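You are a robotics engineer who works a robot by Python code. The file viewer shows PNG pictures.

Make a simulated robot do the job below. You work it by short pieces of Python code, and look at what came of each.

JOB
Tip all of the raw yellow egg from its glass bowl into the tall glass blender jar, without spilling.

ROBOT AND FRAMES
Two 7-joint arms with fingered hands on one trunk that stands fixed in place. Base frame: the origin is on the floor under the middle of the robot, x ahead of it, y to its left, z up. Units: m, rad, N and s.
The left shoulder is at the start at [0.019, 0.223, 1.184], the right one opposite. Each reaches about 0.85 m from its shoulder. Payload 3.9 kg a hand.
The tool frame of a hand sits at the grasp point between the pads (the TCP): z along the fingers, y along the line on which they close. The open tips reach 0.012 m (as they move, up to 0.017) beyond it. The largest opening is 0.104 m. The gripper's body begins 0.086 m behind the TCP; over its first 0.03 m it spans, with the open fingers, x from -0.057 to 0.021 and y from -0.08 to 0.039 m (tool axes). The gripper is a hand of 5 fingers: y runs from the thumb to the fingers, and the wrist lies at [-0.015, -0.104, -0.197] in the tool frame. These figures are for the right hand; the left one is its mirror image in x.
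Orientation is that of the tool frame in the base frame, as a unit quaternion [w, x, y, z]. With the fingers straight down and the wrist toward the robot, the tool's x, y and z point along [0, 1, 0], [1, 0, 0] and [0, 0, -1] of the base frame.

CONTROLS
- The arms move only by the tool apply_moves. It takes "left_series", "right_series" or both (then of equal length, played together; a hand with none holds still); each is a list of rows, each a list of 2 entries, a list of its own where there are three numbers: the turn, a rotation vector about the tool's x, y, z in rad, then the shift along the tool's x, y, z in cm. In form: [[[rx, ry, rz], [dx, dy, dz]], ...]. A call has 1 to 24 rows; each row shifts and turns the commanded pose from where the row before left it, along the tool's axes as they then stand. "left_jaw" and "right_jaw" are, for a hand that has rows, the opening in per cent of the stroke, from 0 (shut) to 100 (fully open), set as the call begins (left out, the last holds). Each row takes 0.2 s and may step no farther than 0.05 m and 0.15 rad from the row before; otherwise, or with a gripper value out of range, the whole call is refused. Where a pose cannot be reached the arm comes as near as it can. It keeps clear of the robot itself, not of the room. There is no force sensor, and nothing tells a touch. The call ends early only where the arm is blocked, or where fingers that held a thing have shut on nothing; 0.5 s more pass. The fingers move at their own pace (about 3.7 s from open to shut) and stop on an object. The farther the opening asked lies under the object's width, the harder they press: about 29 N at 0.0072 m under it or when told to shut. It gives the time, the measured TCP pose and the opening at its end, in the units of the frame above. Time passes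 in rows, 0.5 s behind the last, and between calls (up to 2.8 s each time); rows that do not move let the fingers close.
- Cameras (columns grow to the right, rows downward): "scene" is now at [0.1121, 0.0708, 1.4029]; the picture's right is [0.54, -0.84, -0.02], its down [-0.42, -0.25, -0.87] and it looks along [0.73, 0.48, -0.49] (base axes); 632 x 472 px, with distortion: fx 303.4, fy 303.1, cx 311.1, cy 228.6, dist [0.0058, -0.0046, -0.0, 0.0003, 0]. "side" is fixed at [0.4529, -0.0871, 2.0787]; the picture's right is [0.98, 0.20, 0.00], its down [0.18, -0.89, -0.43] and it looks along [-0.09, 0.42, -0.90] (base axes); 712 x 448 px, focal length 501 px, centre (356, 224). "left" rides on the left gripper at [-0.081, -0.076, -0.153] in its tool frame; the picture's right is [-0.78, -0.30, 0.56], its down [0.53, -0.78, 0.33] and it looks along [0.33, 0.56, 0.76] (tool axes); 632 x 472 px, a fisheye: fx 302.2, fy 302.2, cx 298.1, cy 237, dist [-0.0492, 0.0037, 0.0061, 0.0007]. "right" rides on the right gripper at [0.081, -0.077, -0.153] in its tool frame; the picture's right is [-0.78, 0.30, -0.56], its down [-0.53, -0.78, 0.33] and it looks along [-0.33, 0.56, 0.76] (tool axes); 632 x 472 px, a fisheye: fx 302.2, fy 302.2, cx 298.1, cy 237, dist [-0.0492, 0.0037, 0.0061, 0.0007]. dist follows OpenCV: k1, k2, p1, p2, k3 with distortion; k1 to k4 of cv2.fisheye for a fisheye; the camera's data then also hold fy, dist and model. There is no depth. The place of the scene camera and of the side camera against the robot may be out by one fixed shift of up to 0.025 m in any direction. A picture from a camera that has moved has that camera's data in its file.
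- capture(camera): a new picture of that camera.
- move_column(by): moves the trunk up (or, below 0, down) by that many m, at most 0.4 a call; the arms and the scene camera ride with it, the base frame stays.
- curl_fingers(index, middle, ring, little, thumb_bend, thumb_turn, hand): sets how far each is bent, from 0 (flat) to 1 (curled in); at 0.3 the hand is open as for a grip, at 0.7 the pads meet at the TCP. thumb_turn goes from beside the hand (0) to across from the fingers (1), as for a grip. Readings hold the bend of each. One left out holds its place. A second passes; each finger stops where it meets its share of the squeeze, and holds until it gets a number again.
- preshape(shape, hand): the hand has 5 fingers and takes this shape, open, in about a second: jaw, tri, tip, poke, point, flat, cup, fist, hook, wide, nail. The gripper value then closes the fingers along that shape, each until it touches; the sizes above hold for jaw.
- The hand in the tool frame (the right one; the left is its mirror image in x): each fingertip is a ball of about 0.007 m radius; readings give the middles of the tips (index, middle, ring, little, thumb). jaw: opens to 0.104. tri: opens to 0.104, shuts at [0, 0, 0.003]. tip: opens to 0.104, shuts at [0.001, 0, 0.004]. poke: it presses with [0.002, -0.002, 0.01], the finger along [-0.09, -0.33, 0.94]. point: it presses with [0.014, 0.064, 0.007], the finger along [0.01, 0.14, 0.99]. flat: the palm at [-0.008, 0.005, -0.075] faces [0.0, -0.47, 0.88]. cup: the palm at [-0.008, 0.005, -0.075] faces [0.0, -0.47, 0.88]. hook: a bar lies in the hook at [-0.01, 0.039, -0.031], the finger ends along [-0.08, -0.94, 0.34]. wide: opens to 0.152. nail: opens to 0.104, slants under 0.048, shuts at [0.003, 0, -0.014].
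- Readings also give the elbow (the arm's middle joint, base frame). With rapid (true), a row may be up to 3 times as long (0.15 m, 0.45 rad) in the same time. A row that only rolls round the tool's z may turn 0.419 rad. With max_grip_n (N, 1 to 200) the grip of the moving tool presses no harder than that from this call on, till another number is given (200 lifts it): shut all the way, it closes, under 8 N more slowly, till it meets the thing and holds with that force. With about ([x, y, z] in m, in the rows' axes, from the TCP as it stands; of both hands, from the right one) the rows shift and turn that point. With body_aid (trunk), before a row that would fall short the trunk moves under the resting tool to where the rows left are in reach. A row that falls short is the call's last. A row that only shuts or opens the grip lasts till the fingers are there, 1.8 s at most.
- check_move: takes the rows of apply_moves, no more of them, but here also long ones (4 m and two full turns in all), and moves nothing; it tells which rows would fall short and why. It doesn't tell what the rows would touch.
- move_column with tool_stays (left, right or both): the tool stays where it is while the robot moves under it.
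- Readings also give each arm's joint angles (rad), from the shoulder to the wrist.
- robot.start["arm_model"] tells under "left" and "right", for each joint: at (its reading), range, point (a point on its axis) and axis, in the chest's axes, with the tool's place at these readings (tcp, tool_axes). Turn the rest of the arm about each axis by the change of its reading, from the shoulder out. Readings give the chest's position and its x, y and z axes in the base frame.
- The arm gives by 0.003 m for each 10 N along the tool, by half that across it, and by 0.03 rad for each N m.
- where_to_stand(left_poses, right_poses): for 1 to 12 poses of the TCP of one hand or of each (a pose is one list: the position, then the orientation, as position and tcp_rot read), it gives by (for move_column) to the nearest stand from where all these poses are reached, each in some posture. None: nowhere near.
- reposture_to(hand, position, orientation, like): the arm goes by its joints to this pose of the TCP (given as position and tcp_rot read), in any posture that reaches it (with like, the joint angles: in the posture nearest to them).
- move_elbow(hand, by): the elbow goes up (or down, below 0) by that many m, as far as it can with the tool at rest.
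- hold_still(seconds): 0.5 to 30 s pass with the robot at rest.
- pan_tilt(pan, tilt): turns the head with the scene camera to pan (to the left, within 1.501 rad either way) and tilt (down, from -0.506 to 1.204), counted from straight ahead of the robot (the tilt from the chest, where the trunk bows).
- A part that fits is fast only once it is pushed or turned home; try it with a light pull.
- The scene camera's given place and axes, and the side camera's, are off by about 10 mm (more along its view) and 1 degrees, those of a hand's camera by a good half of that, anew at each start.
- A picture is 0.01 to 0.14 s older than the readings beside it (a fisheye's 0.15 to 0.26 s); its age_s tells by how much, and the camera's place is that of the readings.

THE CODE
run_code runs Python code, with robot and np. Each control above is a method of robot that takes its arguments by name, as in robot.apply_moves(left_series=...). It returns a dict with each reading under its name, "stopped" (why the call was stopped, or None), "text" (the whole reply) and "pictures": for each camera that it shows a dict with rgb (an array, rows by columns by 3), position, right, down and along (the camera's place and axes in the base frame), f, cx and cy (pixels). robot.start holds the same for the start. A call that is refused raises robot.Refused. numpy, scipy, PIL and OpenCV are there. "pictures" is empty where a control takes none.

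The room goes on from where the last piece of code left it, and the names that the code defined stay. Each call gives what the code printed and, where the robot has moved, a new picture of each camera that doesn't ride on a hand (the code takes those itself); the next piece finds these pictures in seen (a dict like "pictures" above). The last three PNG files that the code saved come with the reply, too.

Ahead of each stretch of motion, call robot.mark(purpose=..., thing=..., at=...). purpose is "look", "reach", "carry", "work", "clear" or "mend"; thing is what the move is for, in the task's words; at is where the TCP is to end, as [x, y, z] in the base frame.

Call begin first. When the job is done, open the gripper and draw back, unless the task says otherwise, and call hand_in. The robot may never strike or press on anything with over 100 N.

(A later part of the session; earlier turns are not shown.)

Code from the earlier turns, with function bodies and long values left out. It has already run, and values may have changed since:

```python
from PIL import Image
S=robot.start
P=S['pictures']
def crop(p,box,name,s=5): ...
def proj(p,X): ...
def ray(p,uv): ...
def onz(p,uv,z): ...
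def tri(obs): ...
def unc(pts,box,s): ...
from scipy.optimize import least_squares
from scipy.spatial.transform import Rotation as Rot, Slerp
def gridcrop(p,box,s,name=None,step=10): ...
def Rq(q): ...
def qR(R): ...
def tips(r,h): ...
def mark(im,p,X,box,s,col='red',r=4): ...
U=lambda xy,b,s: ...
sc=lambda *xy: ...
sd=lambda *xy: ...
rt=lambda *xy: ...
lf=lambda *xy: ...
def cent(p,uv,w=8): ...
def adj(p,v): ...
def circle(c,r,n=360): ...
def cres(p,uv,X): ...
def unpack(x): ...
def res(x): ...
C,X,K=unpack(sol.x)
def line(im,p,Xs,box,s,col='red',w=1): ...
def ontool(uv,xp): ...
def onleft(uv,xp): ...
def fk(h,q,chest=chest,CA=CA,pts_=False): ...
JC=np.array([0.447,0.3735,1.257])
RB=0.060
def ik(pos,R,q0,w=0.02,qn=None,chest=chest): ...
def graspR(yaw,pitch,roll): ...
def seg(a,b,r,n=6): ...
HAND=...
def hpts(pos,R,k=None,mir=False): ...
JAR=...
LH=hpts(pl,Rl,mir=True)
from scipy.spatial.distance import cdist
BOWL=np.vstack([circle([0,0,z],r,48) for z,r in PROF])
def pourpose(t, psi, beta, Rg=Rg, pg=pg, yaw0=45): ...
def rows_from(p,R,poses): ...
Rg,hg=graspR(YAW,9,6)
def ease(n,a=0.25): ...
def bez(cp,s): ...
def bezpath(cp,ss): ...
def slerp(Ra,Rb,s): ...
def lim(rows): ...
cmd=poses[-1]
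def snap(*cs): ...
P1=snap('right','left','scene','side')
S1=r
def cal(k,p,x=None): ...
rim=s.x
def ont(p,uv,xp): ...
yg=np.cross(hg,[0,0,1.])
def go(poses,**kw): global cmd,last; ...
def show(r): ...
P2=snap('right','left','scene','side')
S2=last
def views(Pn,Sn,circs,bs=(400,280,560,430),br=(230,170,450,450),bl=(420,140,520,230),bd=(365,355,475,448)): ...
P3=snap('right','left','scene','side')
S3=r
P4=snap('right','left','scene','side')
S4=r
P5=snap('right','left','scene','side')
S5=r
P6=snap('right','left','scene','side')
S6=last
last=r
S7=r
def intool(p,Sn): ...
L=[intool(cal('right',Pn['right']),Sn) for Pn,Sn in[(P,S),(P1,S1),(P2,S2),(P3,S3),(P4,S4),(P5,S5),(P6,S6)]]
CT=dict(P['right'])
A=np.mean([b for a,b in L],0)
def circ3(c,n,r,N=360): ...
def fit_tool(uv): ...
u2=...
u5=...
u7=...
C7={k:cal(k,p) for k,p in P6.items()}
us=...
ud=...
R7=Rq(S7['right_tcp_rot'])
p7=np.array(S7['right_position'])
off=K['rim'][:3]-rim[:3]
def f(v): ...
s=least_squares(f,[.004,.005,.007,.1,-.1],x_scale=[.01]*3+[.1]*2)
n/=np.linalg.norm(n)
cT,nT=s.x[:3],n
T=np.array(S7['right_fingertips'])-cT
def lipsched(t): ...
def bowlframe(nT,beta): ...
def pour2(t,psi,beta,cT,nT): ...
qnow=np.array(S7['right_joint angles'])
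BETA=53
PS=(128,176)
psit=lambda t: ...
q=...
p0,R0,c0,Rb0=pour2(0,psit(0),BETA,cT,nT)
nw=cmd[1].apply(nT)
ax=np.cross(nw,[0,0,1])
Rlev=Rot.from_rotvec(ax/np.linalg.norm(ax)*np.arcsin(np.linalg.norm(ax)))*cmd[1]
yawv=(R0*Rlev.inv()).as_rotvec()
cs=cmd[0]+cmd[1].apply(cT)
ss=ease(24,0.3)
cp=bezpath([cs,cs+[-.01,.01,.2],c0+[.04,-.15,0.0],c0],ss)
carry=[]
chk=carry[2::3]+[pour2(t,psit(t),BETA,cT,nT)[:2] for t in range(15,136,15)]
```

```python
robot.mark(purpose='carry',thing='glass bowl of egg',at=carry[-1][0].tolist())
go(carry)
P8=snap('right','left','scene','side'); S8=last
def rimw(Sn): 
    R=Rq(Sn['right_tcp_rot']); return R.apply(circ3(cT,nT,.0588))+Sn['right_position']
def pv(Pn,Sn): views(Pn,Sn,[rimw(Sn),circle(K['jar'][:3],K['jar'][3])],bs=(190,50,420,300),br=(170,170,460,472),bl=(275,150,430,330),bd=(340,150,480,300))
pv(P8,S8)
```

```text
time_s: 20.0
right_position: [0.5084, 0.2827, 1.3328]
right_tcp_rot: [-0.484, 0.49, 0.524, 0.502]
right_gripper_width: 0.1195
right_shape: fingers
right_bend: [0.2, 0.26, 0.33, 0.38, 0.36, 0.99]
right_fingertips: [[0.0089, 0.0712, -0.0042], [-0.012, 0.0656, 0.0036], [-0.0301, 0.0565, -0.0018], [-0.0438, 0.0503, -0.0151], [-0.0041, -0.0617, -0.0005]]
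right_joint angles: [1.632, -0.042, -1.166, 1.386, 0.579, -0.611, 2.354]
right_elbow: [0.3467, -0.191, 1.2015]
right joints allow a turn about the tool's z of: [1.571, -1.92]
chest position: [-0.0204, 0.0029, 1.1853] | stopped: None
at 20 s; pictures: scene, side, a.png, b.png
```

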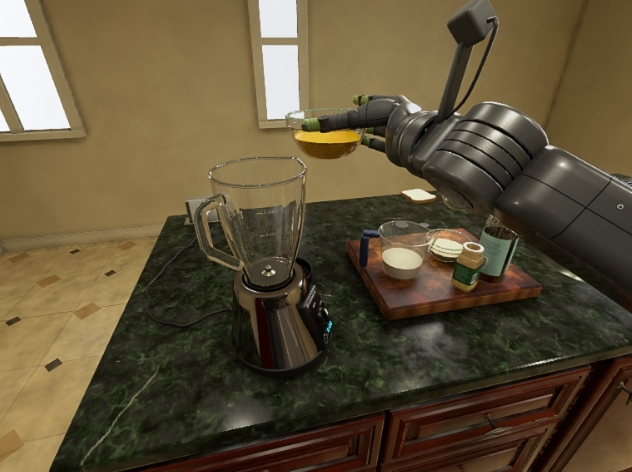

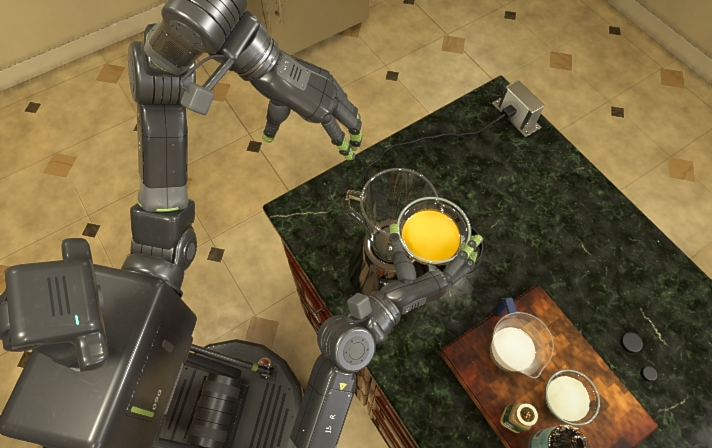

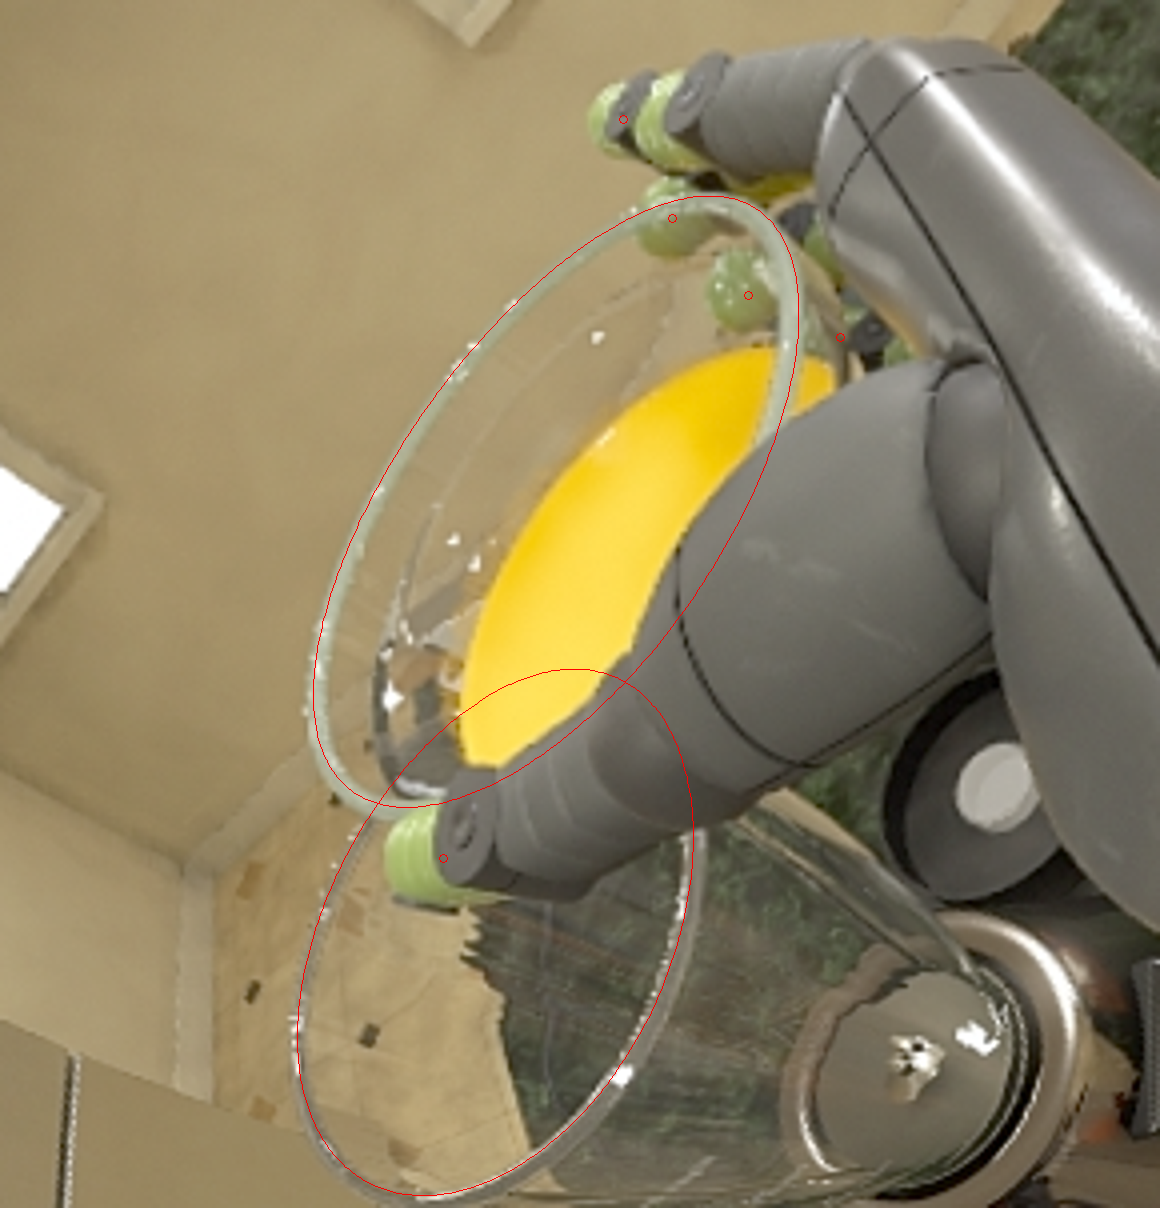

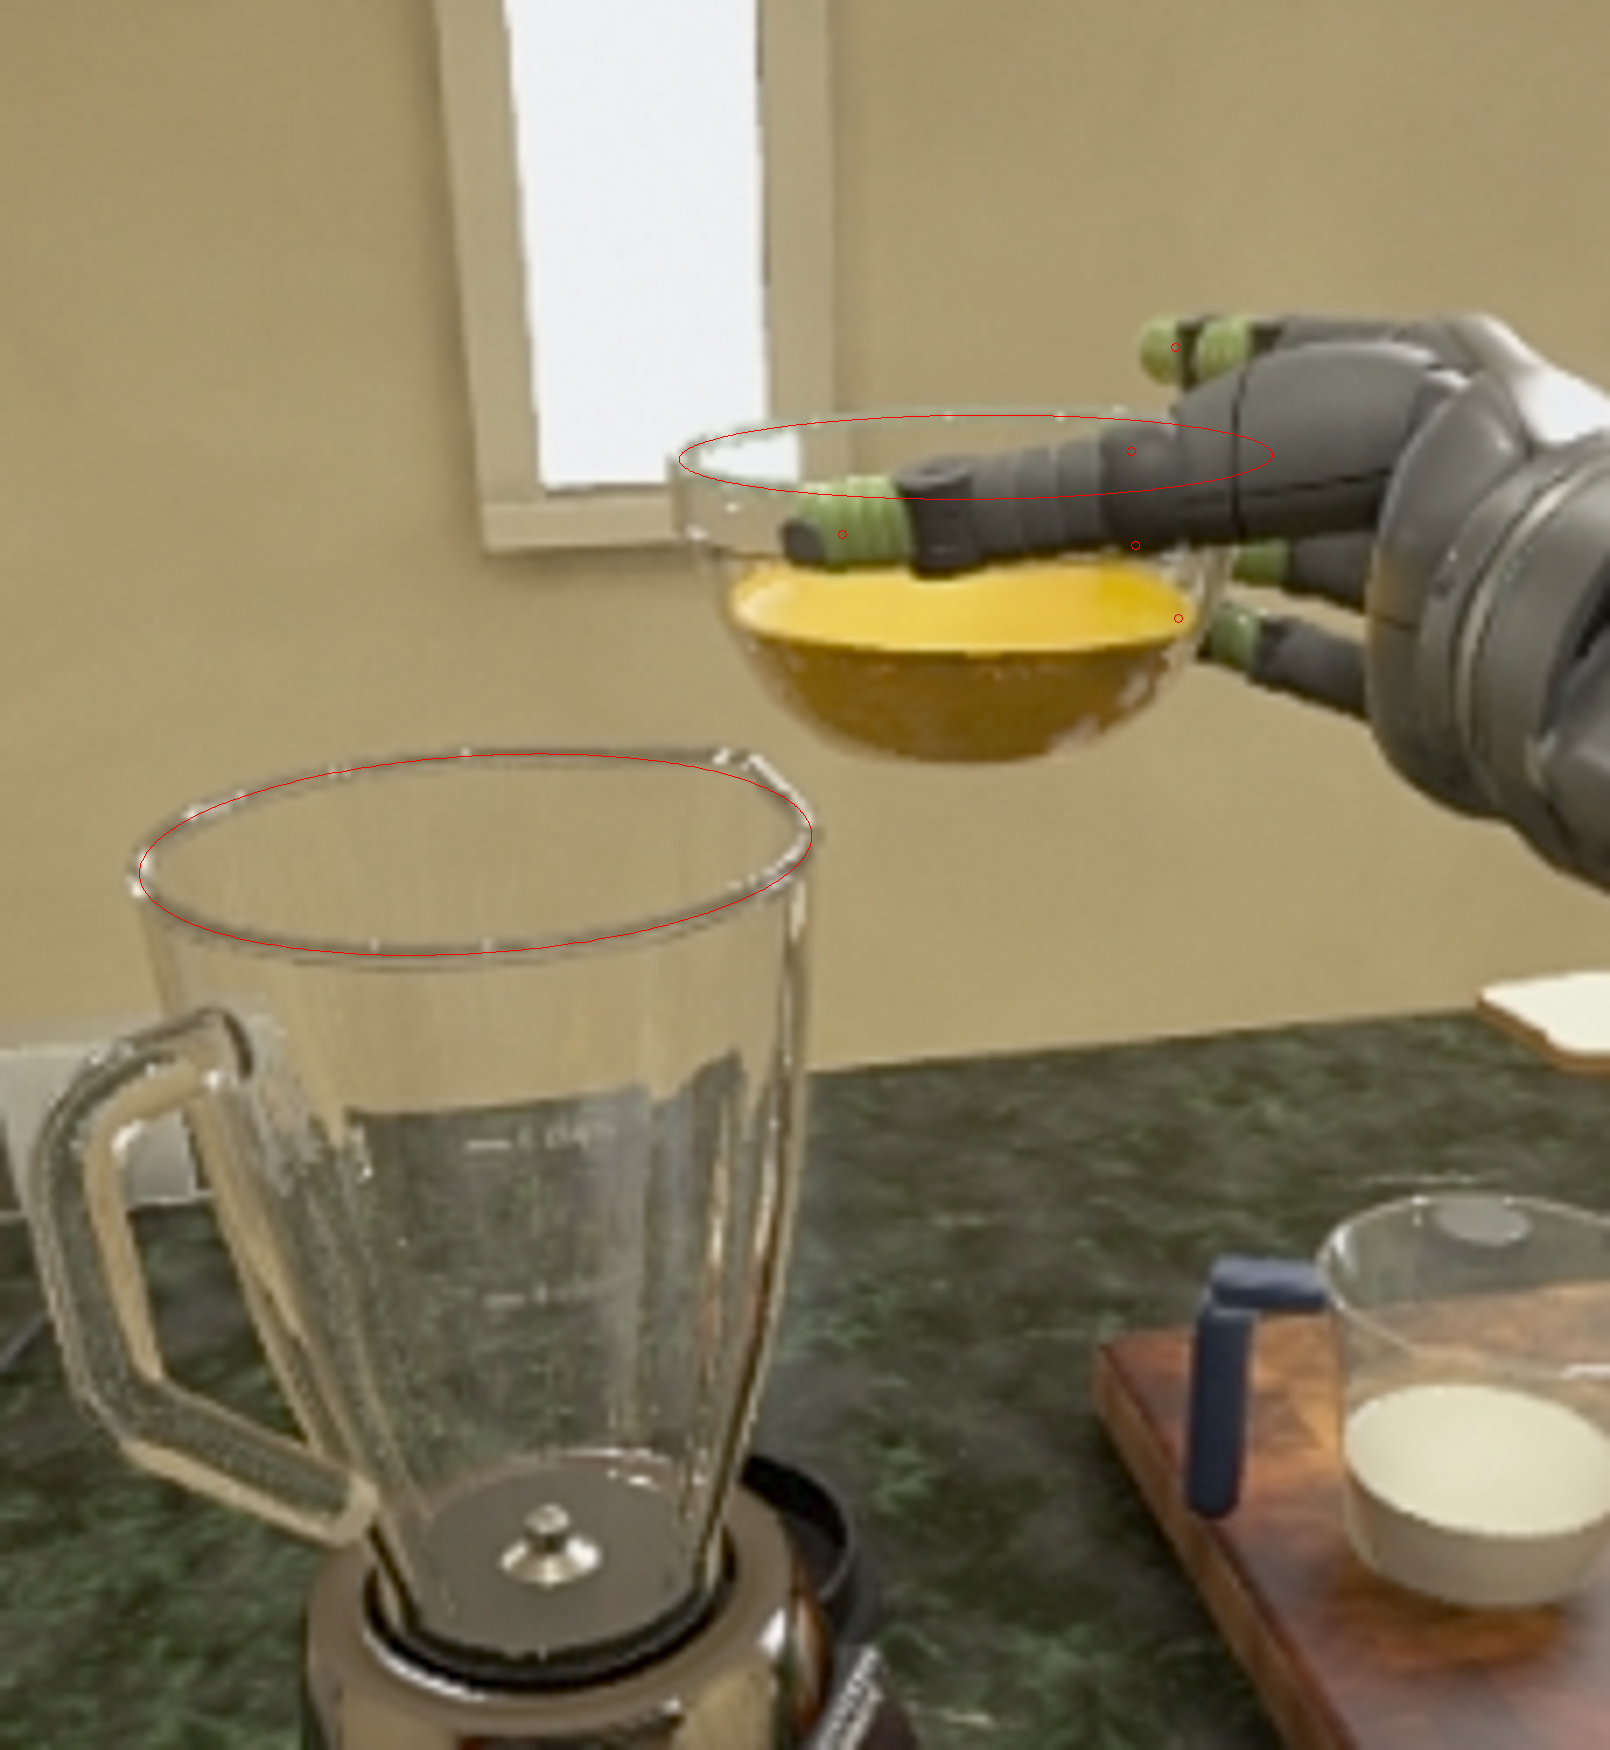

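```python
from scipy.interpolate import PchipInterpolator as PI
psit=lambda t:float(PI([0,45,90,135],[128,139,156,174])(t))
def pp(t,cT_=None,nT_=None):
    p,R,c,Rb=pour2(t,psit(t),BETA,cT if cT_ is None else cT_,nT if nT_ is None else nT_); return p+np.array([-0.003,0.002,0])*min(1,t/20),R
v=np.r_[1,2.5,3.6,4,4,3.6,3,2.4,2,[1.8]*13,1.4,0.8]; tA=np.cumsum(v); print(tA)
v=np.r_[0.8,1.5,[1.9]*9,2.2,2.6,3,3.5,4,4.4,4.6,4.6,4.6,4.4,3.8,2.6,1.2]; tB=tA[-1]+np.cumsum(v); print(tB)
A_=[pp(t) for t in tA]; B_=[pp(t) for t in tB]
print(lim(rows_from(*cmd,A_+B_)))
print(robot.check_move(right_series=rows_from(*cmd,(A_+B_)[1::2]))['text'])
print(robot.check_move(right_series=rows_from(*cmd,[(p+[0,0.012,0],R) for p,R in (A_+B_)[1::2]]))['text'])
q=np.array(S8['right_joint angles'])
for t in(0,30,60,75,90,105,120,135):
    p,R=pp(t); qn=q.copy(); qn[1]=0.3; q,e=ik(p,R,q,qn=qn); J=fk('right',q,pts_=True)[2]; H,r=hpts(p,R)
    print(t,np.round(p,3),np.round(q,2),round(e,3),'wr',np.round(J[5],2),'LH',round((cdist(H,LH[0])-r[:,None]-LH[1]).min(),3))
def pv(Pn,Sn):
    Cn={k:cal(k,p) for k,p in Pn.items()}; circs=[rimw(Sn),circle(K['jar'][:3],K['jar'][3])]
    def one(k,box,s):
        im=gridcrop(Pn[k],box,s)
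        if k=='right': line(im,CT,circ3(cT,nT,.0588),box,s); line(im,Cn[k],circs[1],box,s)
        else:
            for c in circs: line(im,Cn[k],c,box,s)
        return im
    def cat(a,b,n):
        W=Image.new('RGB',(a.width+b.width,max(a.height,b.height))); W.paste(a,(0,0)); W.paste(b,(a.width,0)); W.save(n)
    cat(one('right',(170,170,460,472),3),one('scene',(190,70,370,300),4),'a.png'); cat(one('left',(275,150,430,330),5),one('side',(340,150,480,300),5),'b.png')
pv(P8,S8)
```

```text
[ 1.   3.5  7.1 11.1 15.1 18.7 21.7 24.1 26.1 27.9 29.7 31.5 33.3 35.1 36.9 38.7 40.5 42.3 44.1 45.9 47.7 49.5 50.9 51.7]
[ 52.5  54.   55.9  57.8  59.7  61.6  63.5  65.4  67.3  69.2  71.1  73.3  75.9  78.9  82.4  86.4  90.8  95.4 100.  104.6 109.  112.8 115.4 116.6]
(np.float64(0.08631599731148608), np.float64(0.5874470879116656))
every row is in reach
right fingertips at the last pose, as now bent (base frame): [[0.411, 0.43, 1.37], [0.433, 0.424, 1.371], [0.446, 0.411, 1.378], [0.452, 0.396, 1.392], [0.439, 0.316, 1.304]]
right hand would fall short: row 20, 21, 22, 23 (row 20: the arm would meet the robot's body; short by 0.01 m and 0.14 rad; the last pose is in reach with the trunk moved by 0.05 m; with body_aid the robot looks for a place from which the rows are in reach)
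right fingertips at the last pose, as now bent (base frame): [[0.411, 0.442, 1.37], [0.433, 0.436, 1.371], [0.446, 0.423, 1.379], [0.452, 0.408, 1.392], [0.439, 0.328, 1.304]]
0 [0.506 0.286 1.333] [ 1.65 -0.04 -1.2   1.38  0.57 -0.6   2.39] 0.0 wr [0.41 0.09 1.32] LH 0.157
30 [0.497 0.312 1.345] [ 1.87 -0.12 -1.28  1.15  1.13 -0.56  1.57] 0.001 wr [0.42 0.11 1.38] LH 0.095
60 [0.484 0.337 1.347] [ 1.95 -0.27 -1.2   0.9   1.43 -0.67  0.72] 0.001 wr [0.41 0.14 1.42] LH 0.052
75 [0.473 0.35  1.346] [ 2.   -0.33 -1.2   0.81  1.53 -0.7   0.37] 0.0 wr [0.41 0.16 1.43] LH 0.054
90 [0.458 0.361 1.343] [ 2.08 -0.35 -1.31  0.8   1.68 -0.65  0.11] 0.001 wr [0.39 0.17 1.44] LH 0.055
105 [0.441 0.369 1.338] [ 2.1  -0.35 -1.35  0.88  1.67 -0.61 -0.09] 0.0 wr [0.37 0.18 1.43] LH 0.044
120 [0.424 0.372 1.331] [ 2.12 -0.31 -1.4   1.01  1.62 -0.53 -0.22] 0.0 wr [0.35 0.18 1.42] LH 0.047
135 [0.409 0.372 1.321] [ 2.13 -0.26 -1.47  1.16  1.52 -0.42 -0.32] 0.0 wr [0.33 0.18 1.4 ] LH 0.053
at 20 s; pictures: scene, side, a.png, b.png
```

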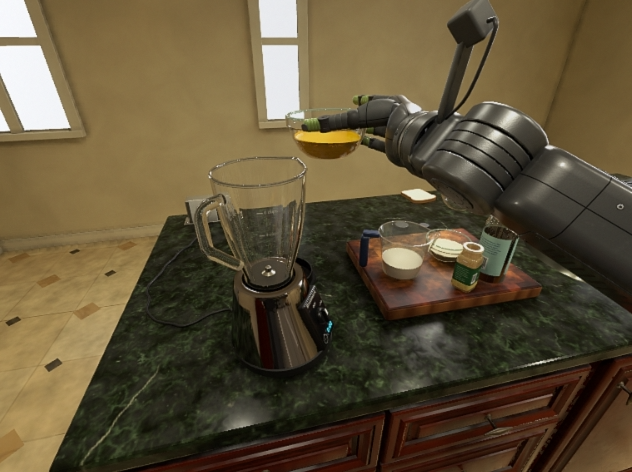

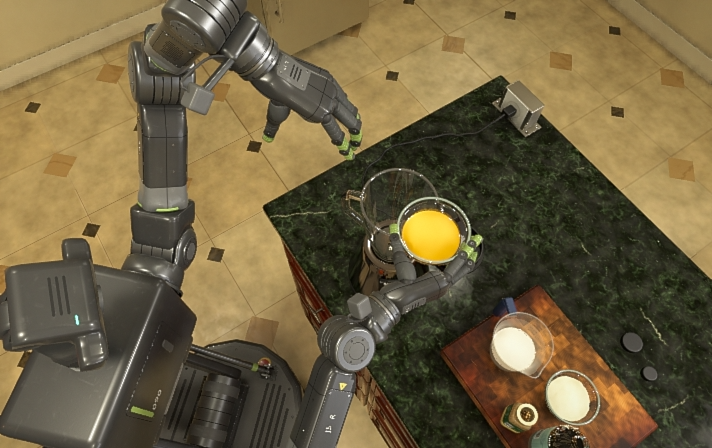

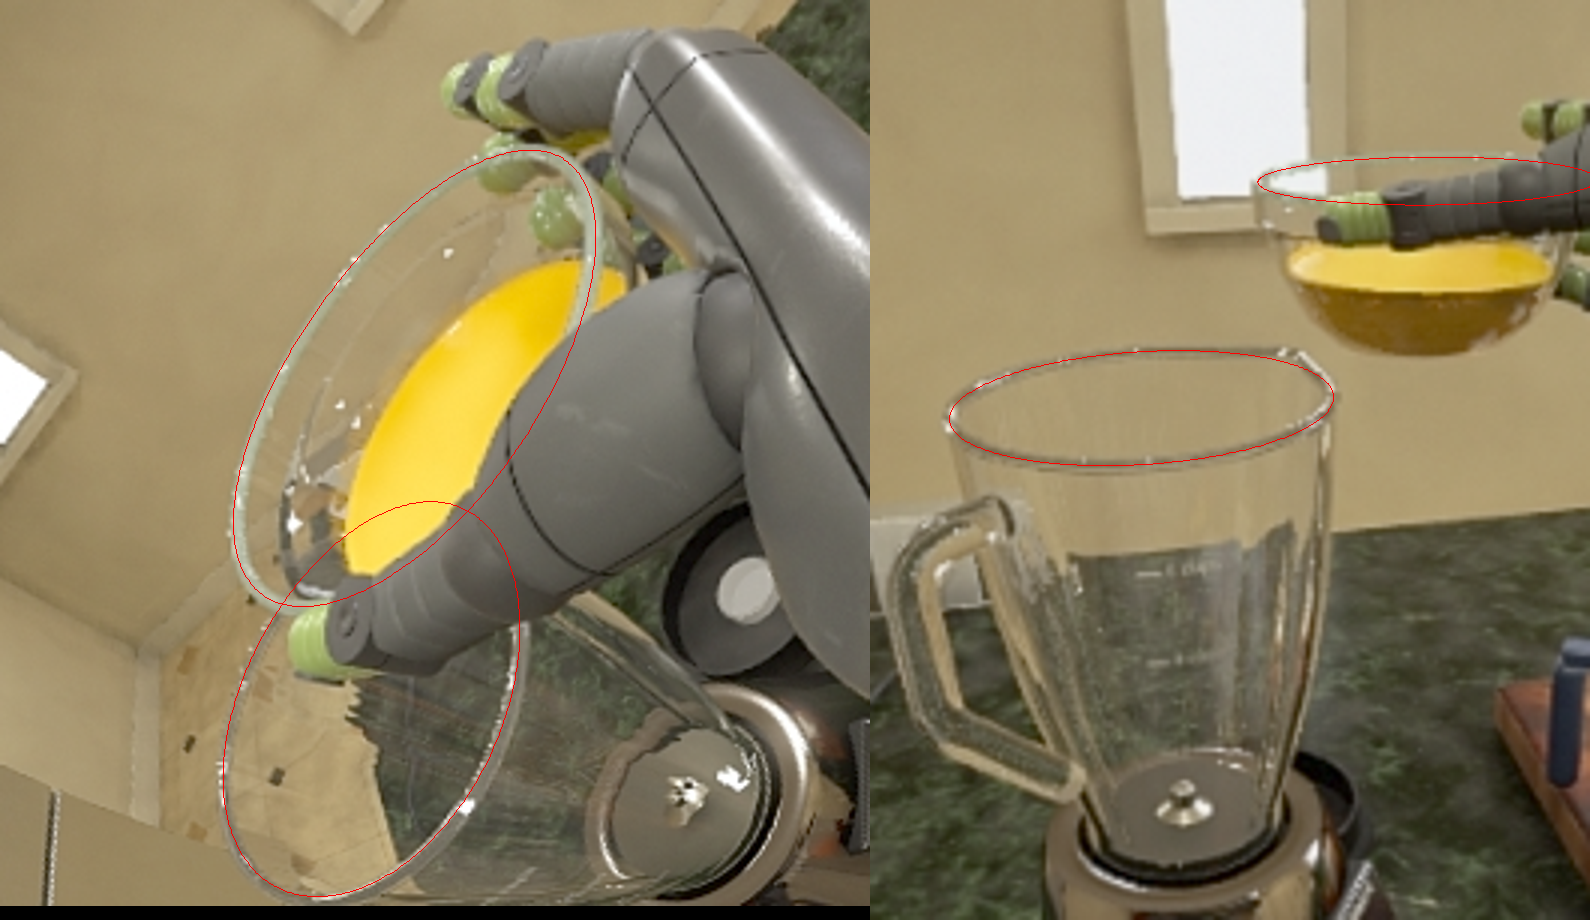

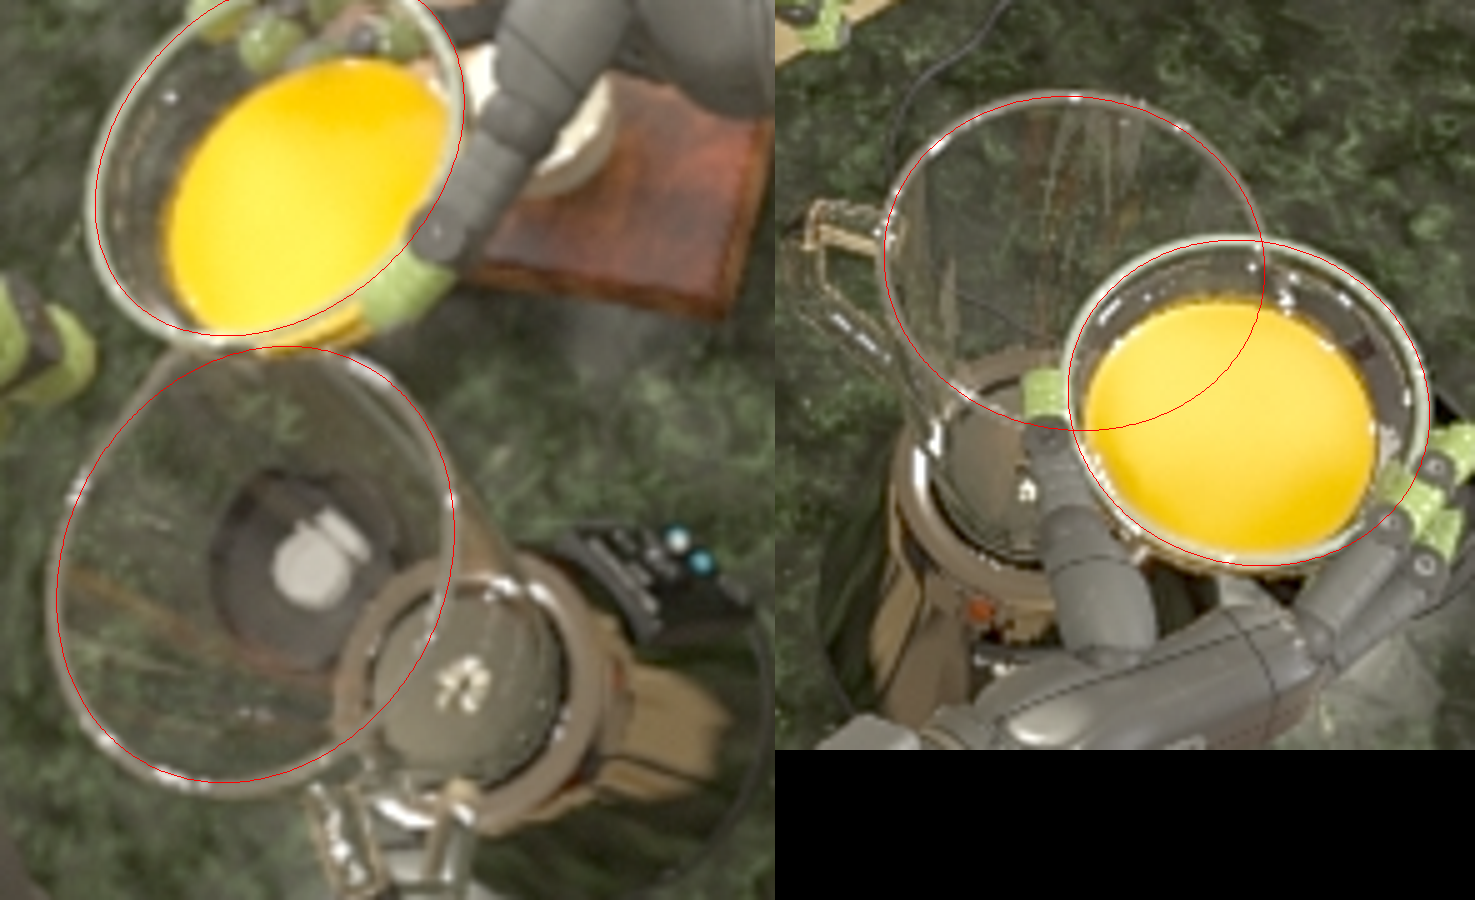

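```python
def mk(ps,dy):
    def pp(t,cT_=None,nT_=None):
        psi=float(PI([0,45,90,135],ps)(t))
        p,R,c,Rb=pour2(t,psi,BETA,cT if cT_ is None else cT_,nT if nT_ is None else nT_); return p+np.array([-0.003,np.interp(t,[45,90],[0.001,dy]),0])*min(1,t/20),R
    return pp
ts=np.r_[np.linspace(8,60,8),np.linspace(65,135,16)]
for ps,dy in[([128,140,160,178],-0.003),([128,140,158,180],-0.005)]:
    f=mk(ps,dy)
    for o in([0,0,0],[0,.008,0],[.008,0,0]):
        print(ps,o,robot.check_move(right_series=rows_from(*cmd,[(f(t)[0]+o,f(t)[1]) for t in ts]))['text'].split('\n')[0])
```

```text
[128, 140, 160, 178] [0, 0, 0] every row is in reach
[128, 140, 160, 178] [0, 0.008, 0] right hand would fall short: row 14 (row 14: the arm would meet the robot's body; short by 0.003 m and 0.052 rad; another posture of the arm reaches the last pose; with body_aid the robot looks for a place from which the rows are in reach)
[128, 140, 160, 178] [0.008, 0, 0] every row is in reach
[128, 140, 158, 180] [0, 0, 0] every row is in reach
[128, 140, 158, 180] [0, 0.008, 0] every row is in reach
[128, 140, 158, 180] [0.008, 0, 0] every row is in reach
at 20 s; pictures: scene, side
```

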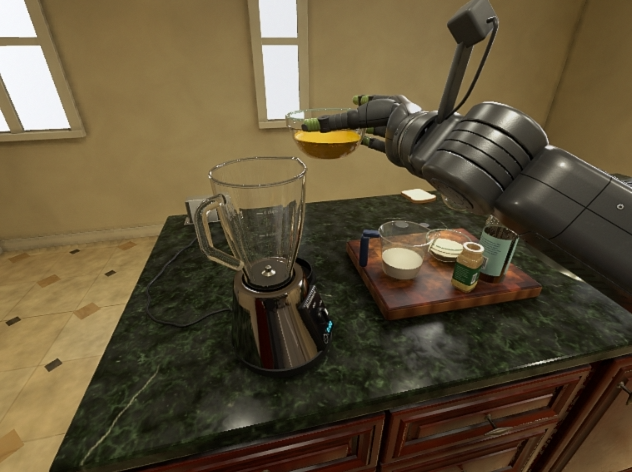

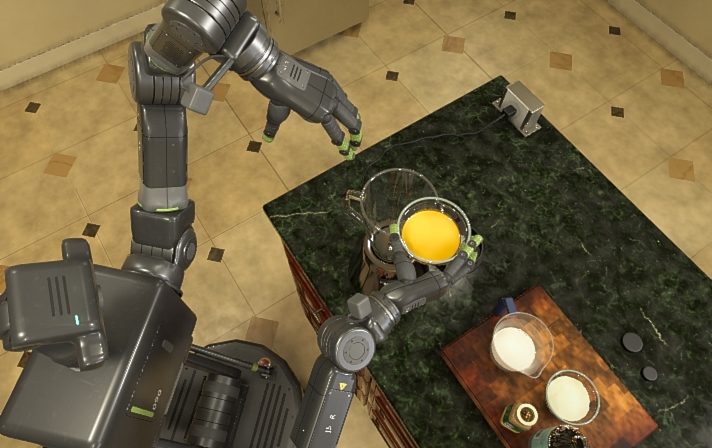

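```python
pp=mk([128,140,158,180],-0.005)
v=np.r_[1,2.5,3.6,4,4,3.5,2.8,2.2,1.8,[1.5]*13,1.2,0.7]; tA=np.cumsum(v); print(tA[-1])
robot.mark(purpose='work',thing='tip the egg into the blender jar',at=pp(118)[0].tolist())
go([pp(t) for t in tA])
P9=snap('right','left','scene','side'); S9=last; pv(P9,S9); print(np.array(S9['right_position'])-cmd[0])
```

```text
46.80000000000001
time_s: 25.4
right_position: [0.4932, 0.3225, 1.349]
right_tcp_rot: [-0.209, 0.394, 0.803, 0.395]
right_gripper_width: 0.1204
right_shape: fingers
right_bend: [0.19, 0.26, 0.33, 0.38, 0.36, 0.99]
right_fingertips: [[0.0076, 0.0728, -0.0041], [-0.012, 0.0656, 0.0036], [-0.0291, 0.0567, -0.0004], [-0.0438, 0.0503, -0.0151], [-0.0041, -0.0617, -0.0005]]
right_joint angles: [2.072, -0.157, -1.492, 0.995, 1.655, -0.464, 1.028]
right_elbow: [0.3058, -0.1522, 1.3313]
right joints allow a turn about the tool's z of: [0.698, -0.175]
chest position: [-0.0195, 0.0027, 1.1846] | stopped: None
[ 0.0013 -0.0027  0.0017]
at 26 s; pictures: scene, side, a.png, b.png
```

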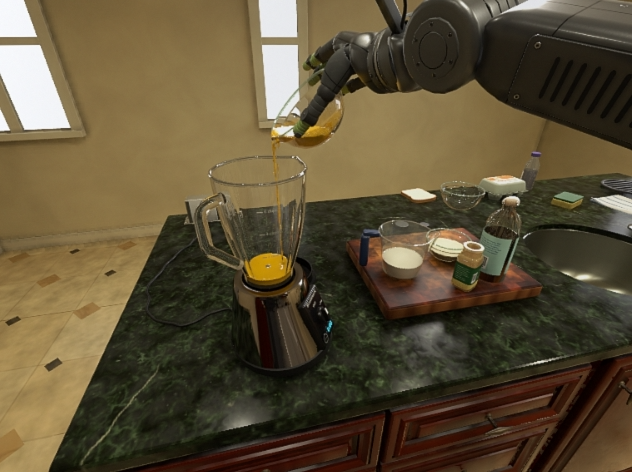

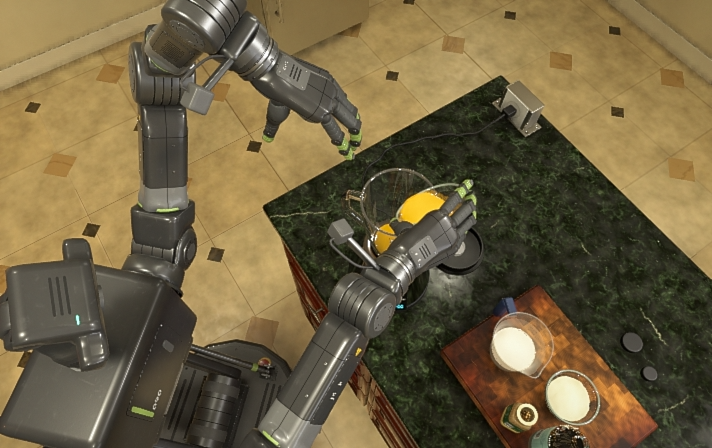

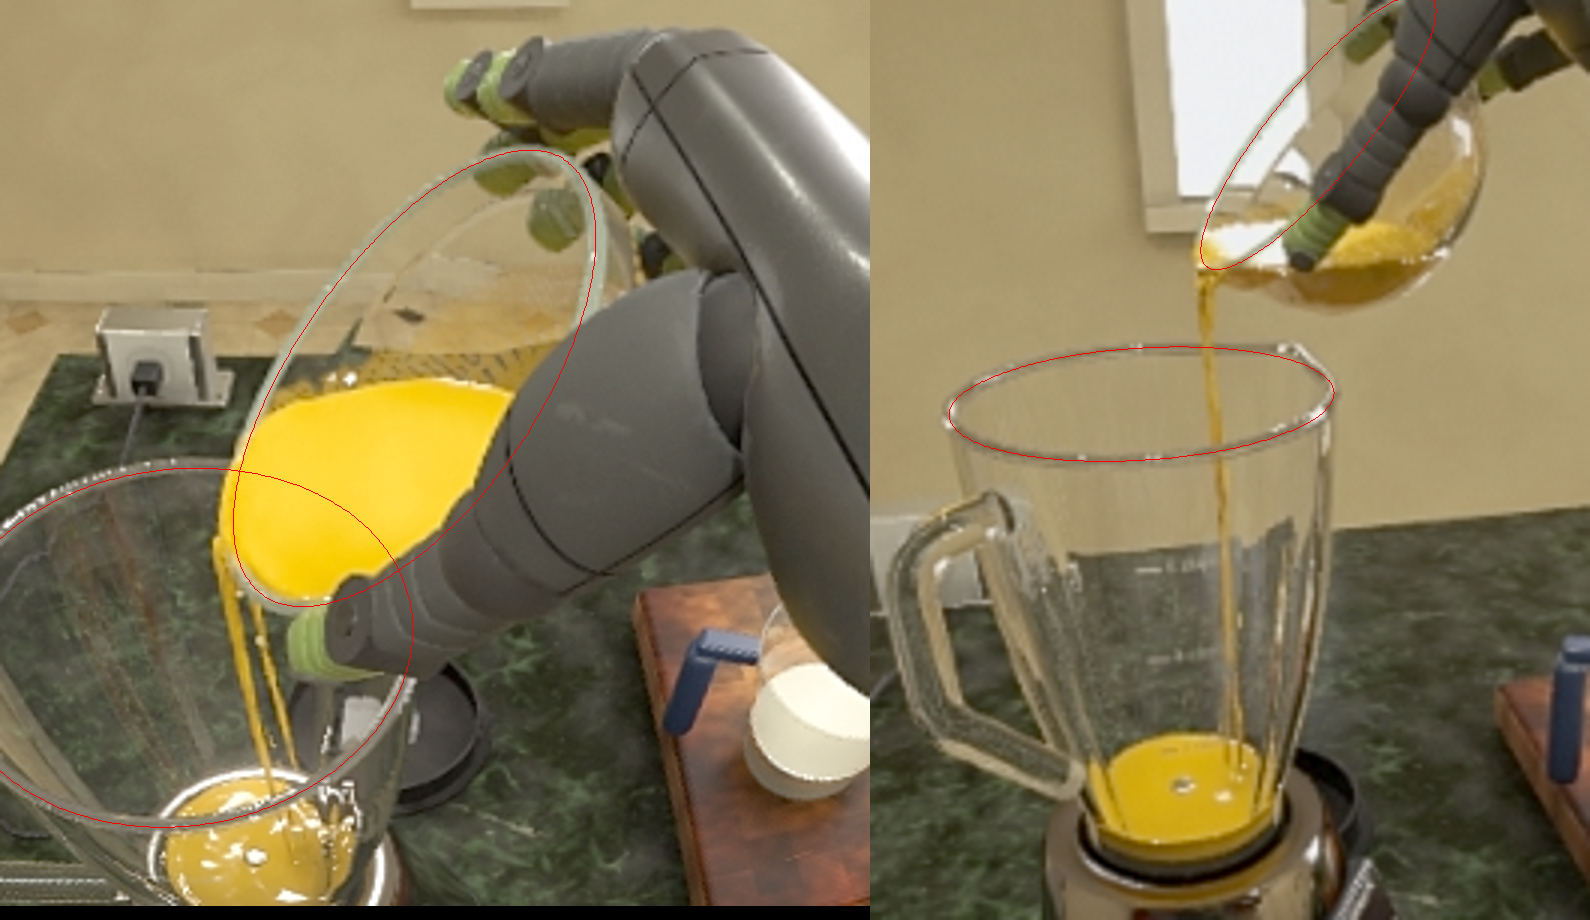

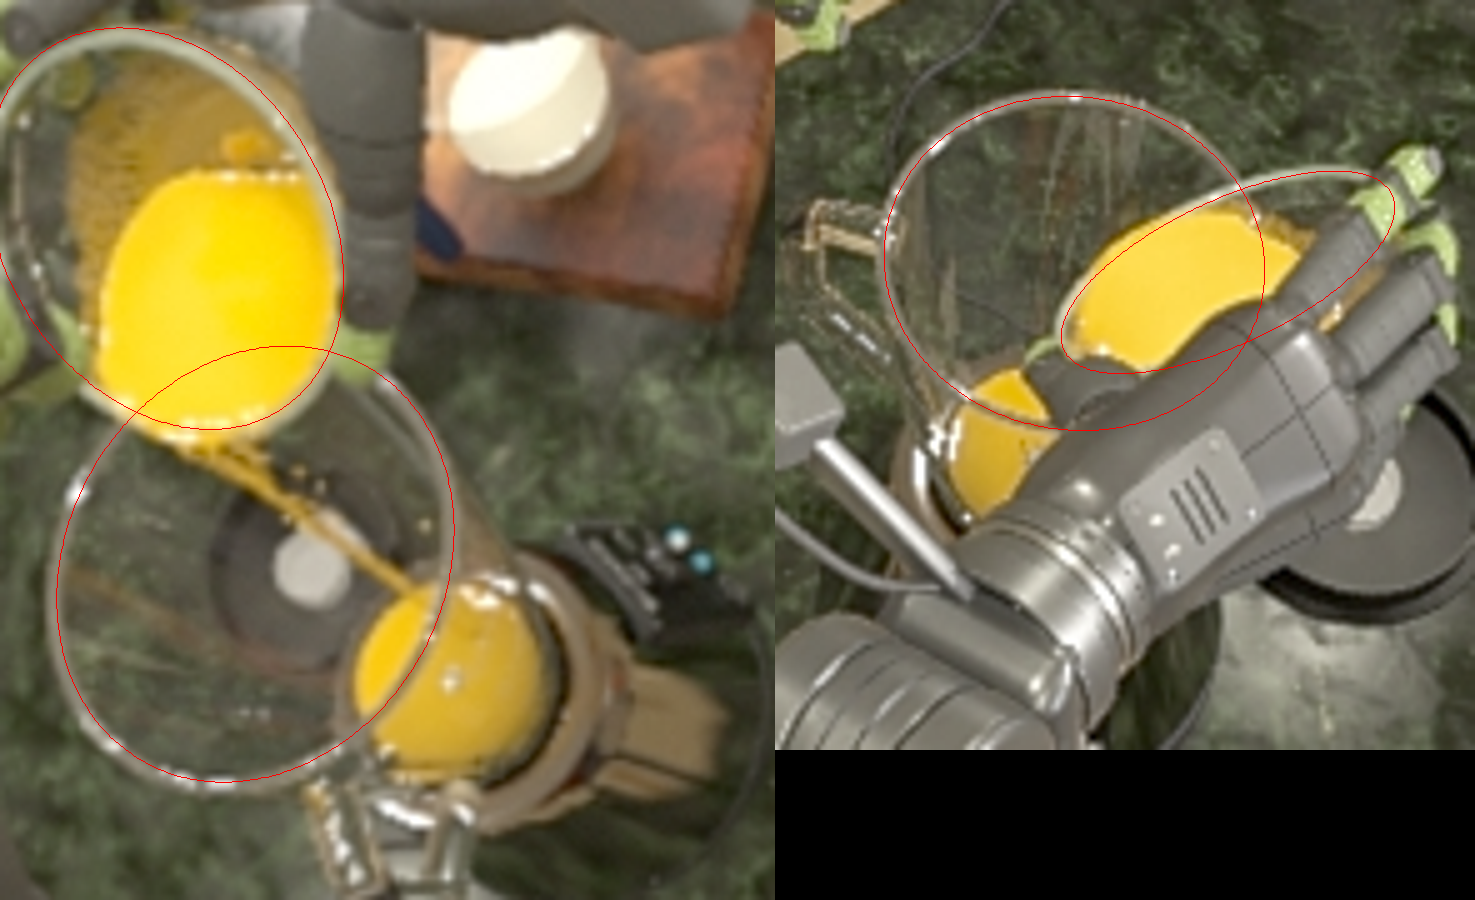

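```python
t0=tA[-1]
def pp2(t):
    p,R=pp(t); u=np.clip((t-t0)/9,0,1); return p+np.array([-0.014,0.003,0])*u,R
v=np.r_[1.2,2,[2.3]*9,2.6,3,3.4,3.8,4.2,4.5,4.6,4.6,4.6,4.4,3.8,2.6,1.2]; tB=t0+np.cumsum(v); print(tB[-1],len(tB))
B_=[pp2(t) for t in tB]
for t in(50,60,75,90,105,118,135):
    p,R=pp2(t); H,r=hpts(p,R); Bw=R.apply(bowlframe(nT,BETA).apply(BOWL)+cT)+p
    print(t,'LH',round((cdist(H,LH[0])-r[:,None]-LH[1]).min(),3),'hand-jar',round((cdist(H,JAR).min(1)-r).min(),3),'bowl-jar',round(cdist(Bw,JAR).min(),3))
ck=robot.check_move(right_series=rows_from(*cmd,B_))['text']; print(ck)
if ck.startswith('every row'):
    go(B_); P10=snap('right','left','scene','side'); S10=last; pv(P10,S10); print(np.array(S10['right_position'])-cmd[0])
```

```text
118.00000000000001 24
50 LH 0.064 hand-jar 0.047 bowl-jar 0.026
60 LH 0.057 hand-jar 0.044 bowl-jar 0.03
75 LH 0.062 hand-jar 0.04 bowl-jar 0.034
90 LH 0.051 hand-jar 0.038 bowl-jar 0.041
105 LH 0.047 hand-jar 0.037 bowl-jar 0.042
118 LH 0.042 hand-jar 0.035 bowl-jar 0.041
135 LH 0.053 hand-jar 0.033 bowl-jar 0.04
every row is in reach
right fingertips at the last pose, as now bent (base frame): [[0.39, 0.424, 1.369], [0.412, 0.419, 1.37], [0.427, 0.407, 1.377], [0.434, 0.393, 1.392], [0.429, 0.312, 1.304]]
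time_s: 33.5
right_position: [0.4128, 0.3648, 1.3339]
right_tcp_rot: [0.272, -0.025, 0.919, 0.282]
right_gripper_width: 0.1204
right_shape: fingers
right_bend: [0.19, 0.27, 0.34, 0.38, 0.36, 0.98]
right_fingertips: [[0.0076, 0.0728, -0.0041], [-0.0106, 0.0654, 0.004], [-0.0284, 0.0558, -0.0013], [-0.0438, 0.0503, -0.0151], [-0.0026, -0.0619, 0.0001]]
right_joint angles: [2.147, -0.26, -1.438, 1.052, 1.806, -0.494, -0.323]
right_elbow: [0.2822, -0.1214, 1.3477]
right joints allow a turn about the tool's z of: [0.0, -0.349]
chest position: [-0.0198, 0.0035, 1.1853] | stopped: None
[ 0.0006 -0.0018  0.0021]
at 34 s; pictures: scene, side, a.png, b.png
```

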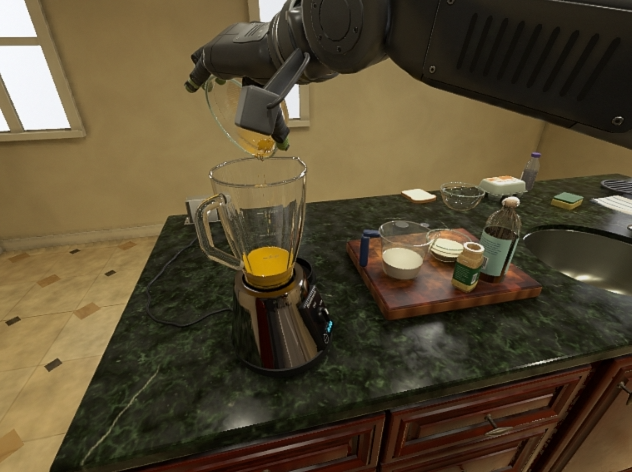

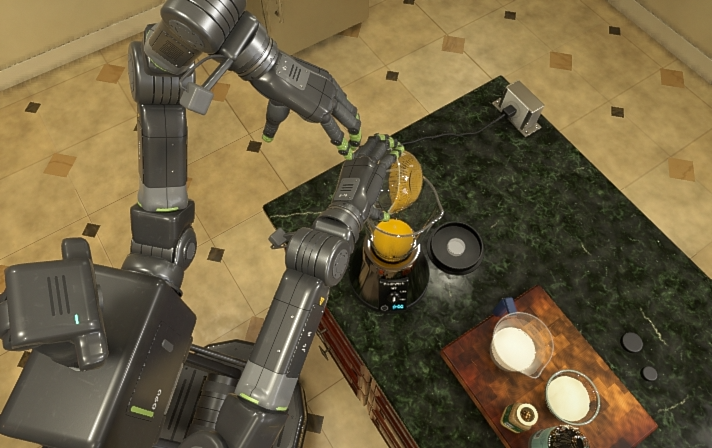

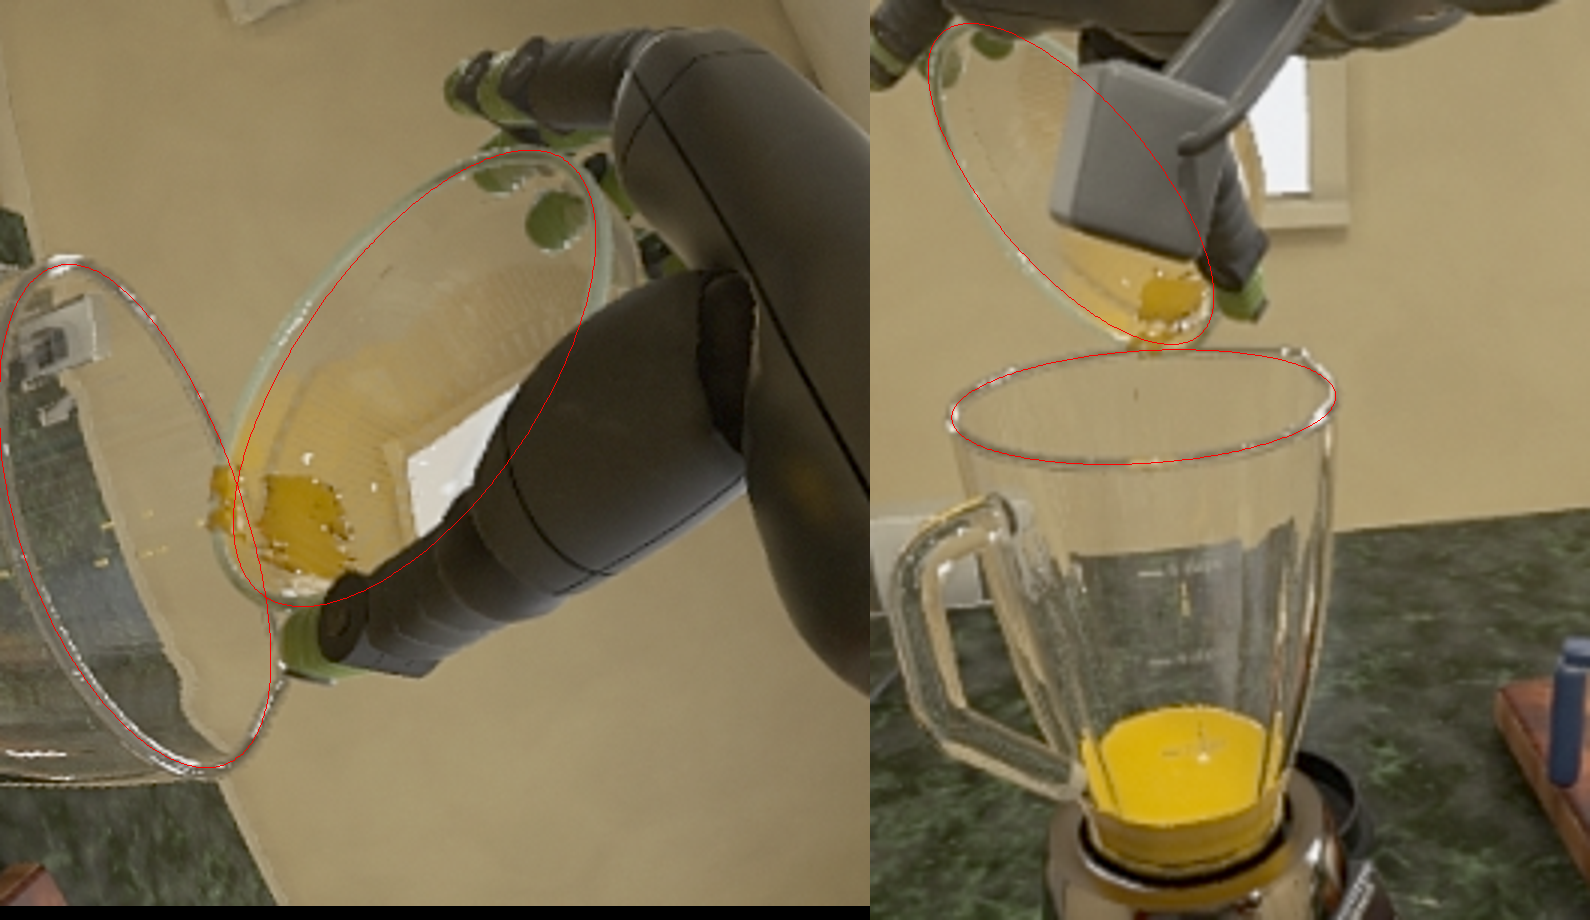

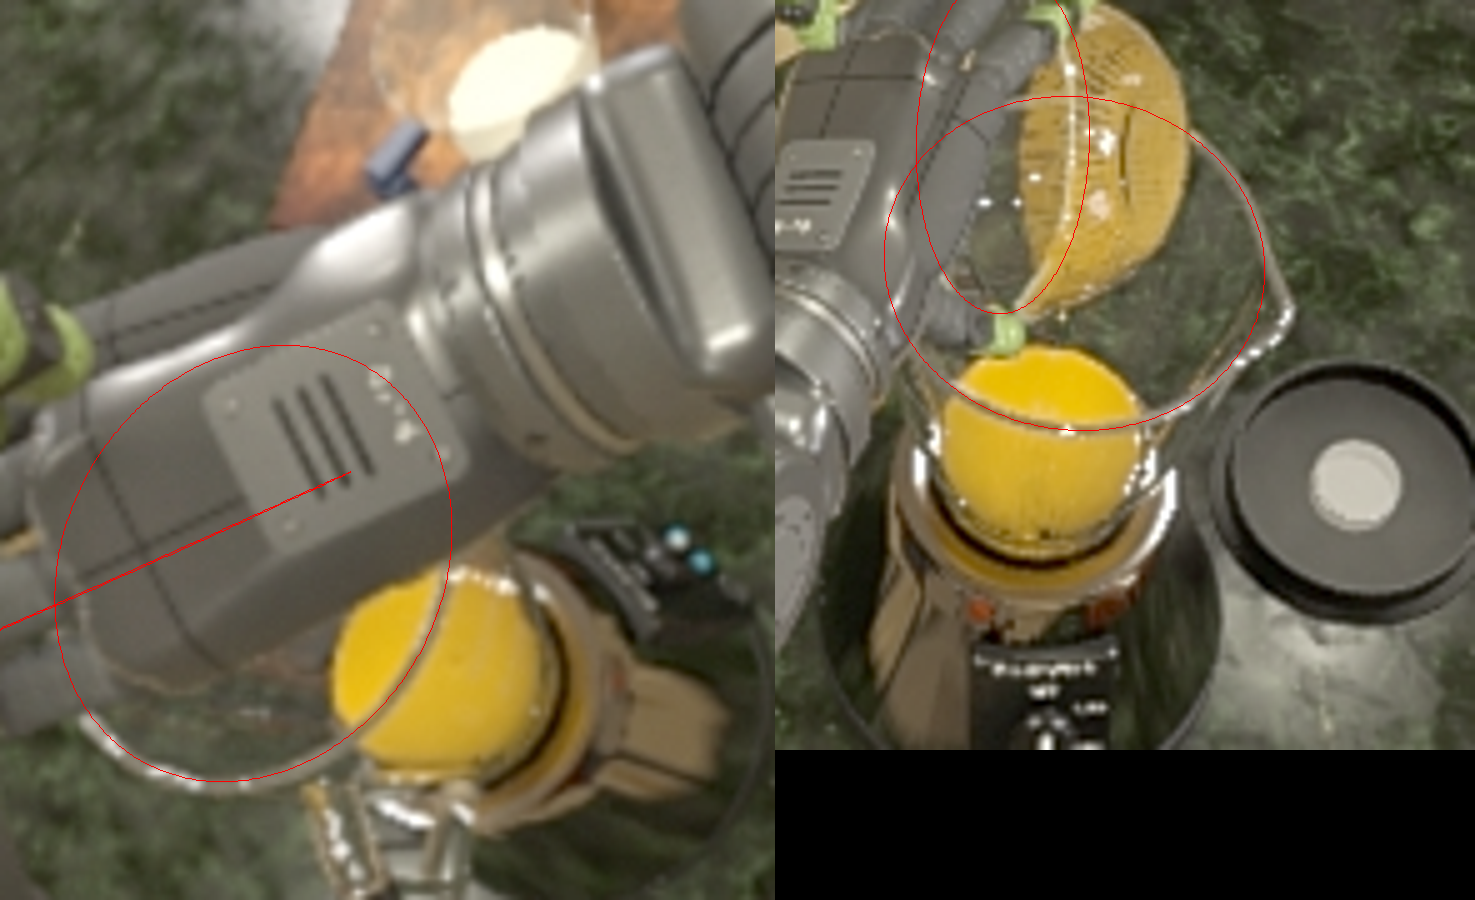

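```python
r=robot.hold_still(seconds=7); show(r); last=r
P11=snap('right','left','scene','side'); S11=last; pv(P11,S11)
```

```text
time_s: 44.0
right_position: [0.4127, 0.3649, 1.3338]
right_tcp_rot: [0.272, -0.025, 0.919, 0.282]
right_gripper_width: 0.1203
right_shape: fingers
right_bend: [0.19, 0.27, 0.34, 0.38, 0.36, 0.98]
right_fingertips: [[0.0076, 0.0728, -0.0041], [-0.0106, 0.0654, 0.004], [-0.0284, 0.0558, -0.0013], [-0.0438, 0.0503, -0.0151], [-0.0026, -0.0619, 0.0001]]
right_joint angles: [2.147, -0.26, -1.438, 1.052, 1.806, -0.494, -0.323]
right_elbow: [0.2849, -0.1185, 1.3502]
chest position: [-0.0198, 0.0035, 1.1853] | stopped: None
at 44 s; pictures: scene, side, a.png, b.png
```

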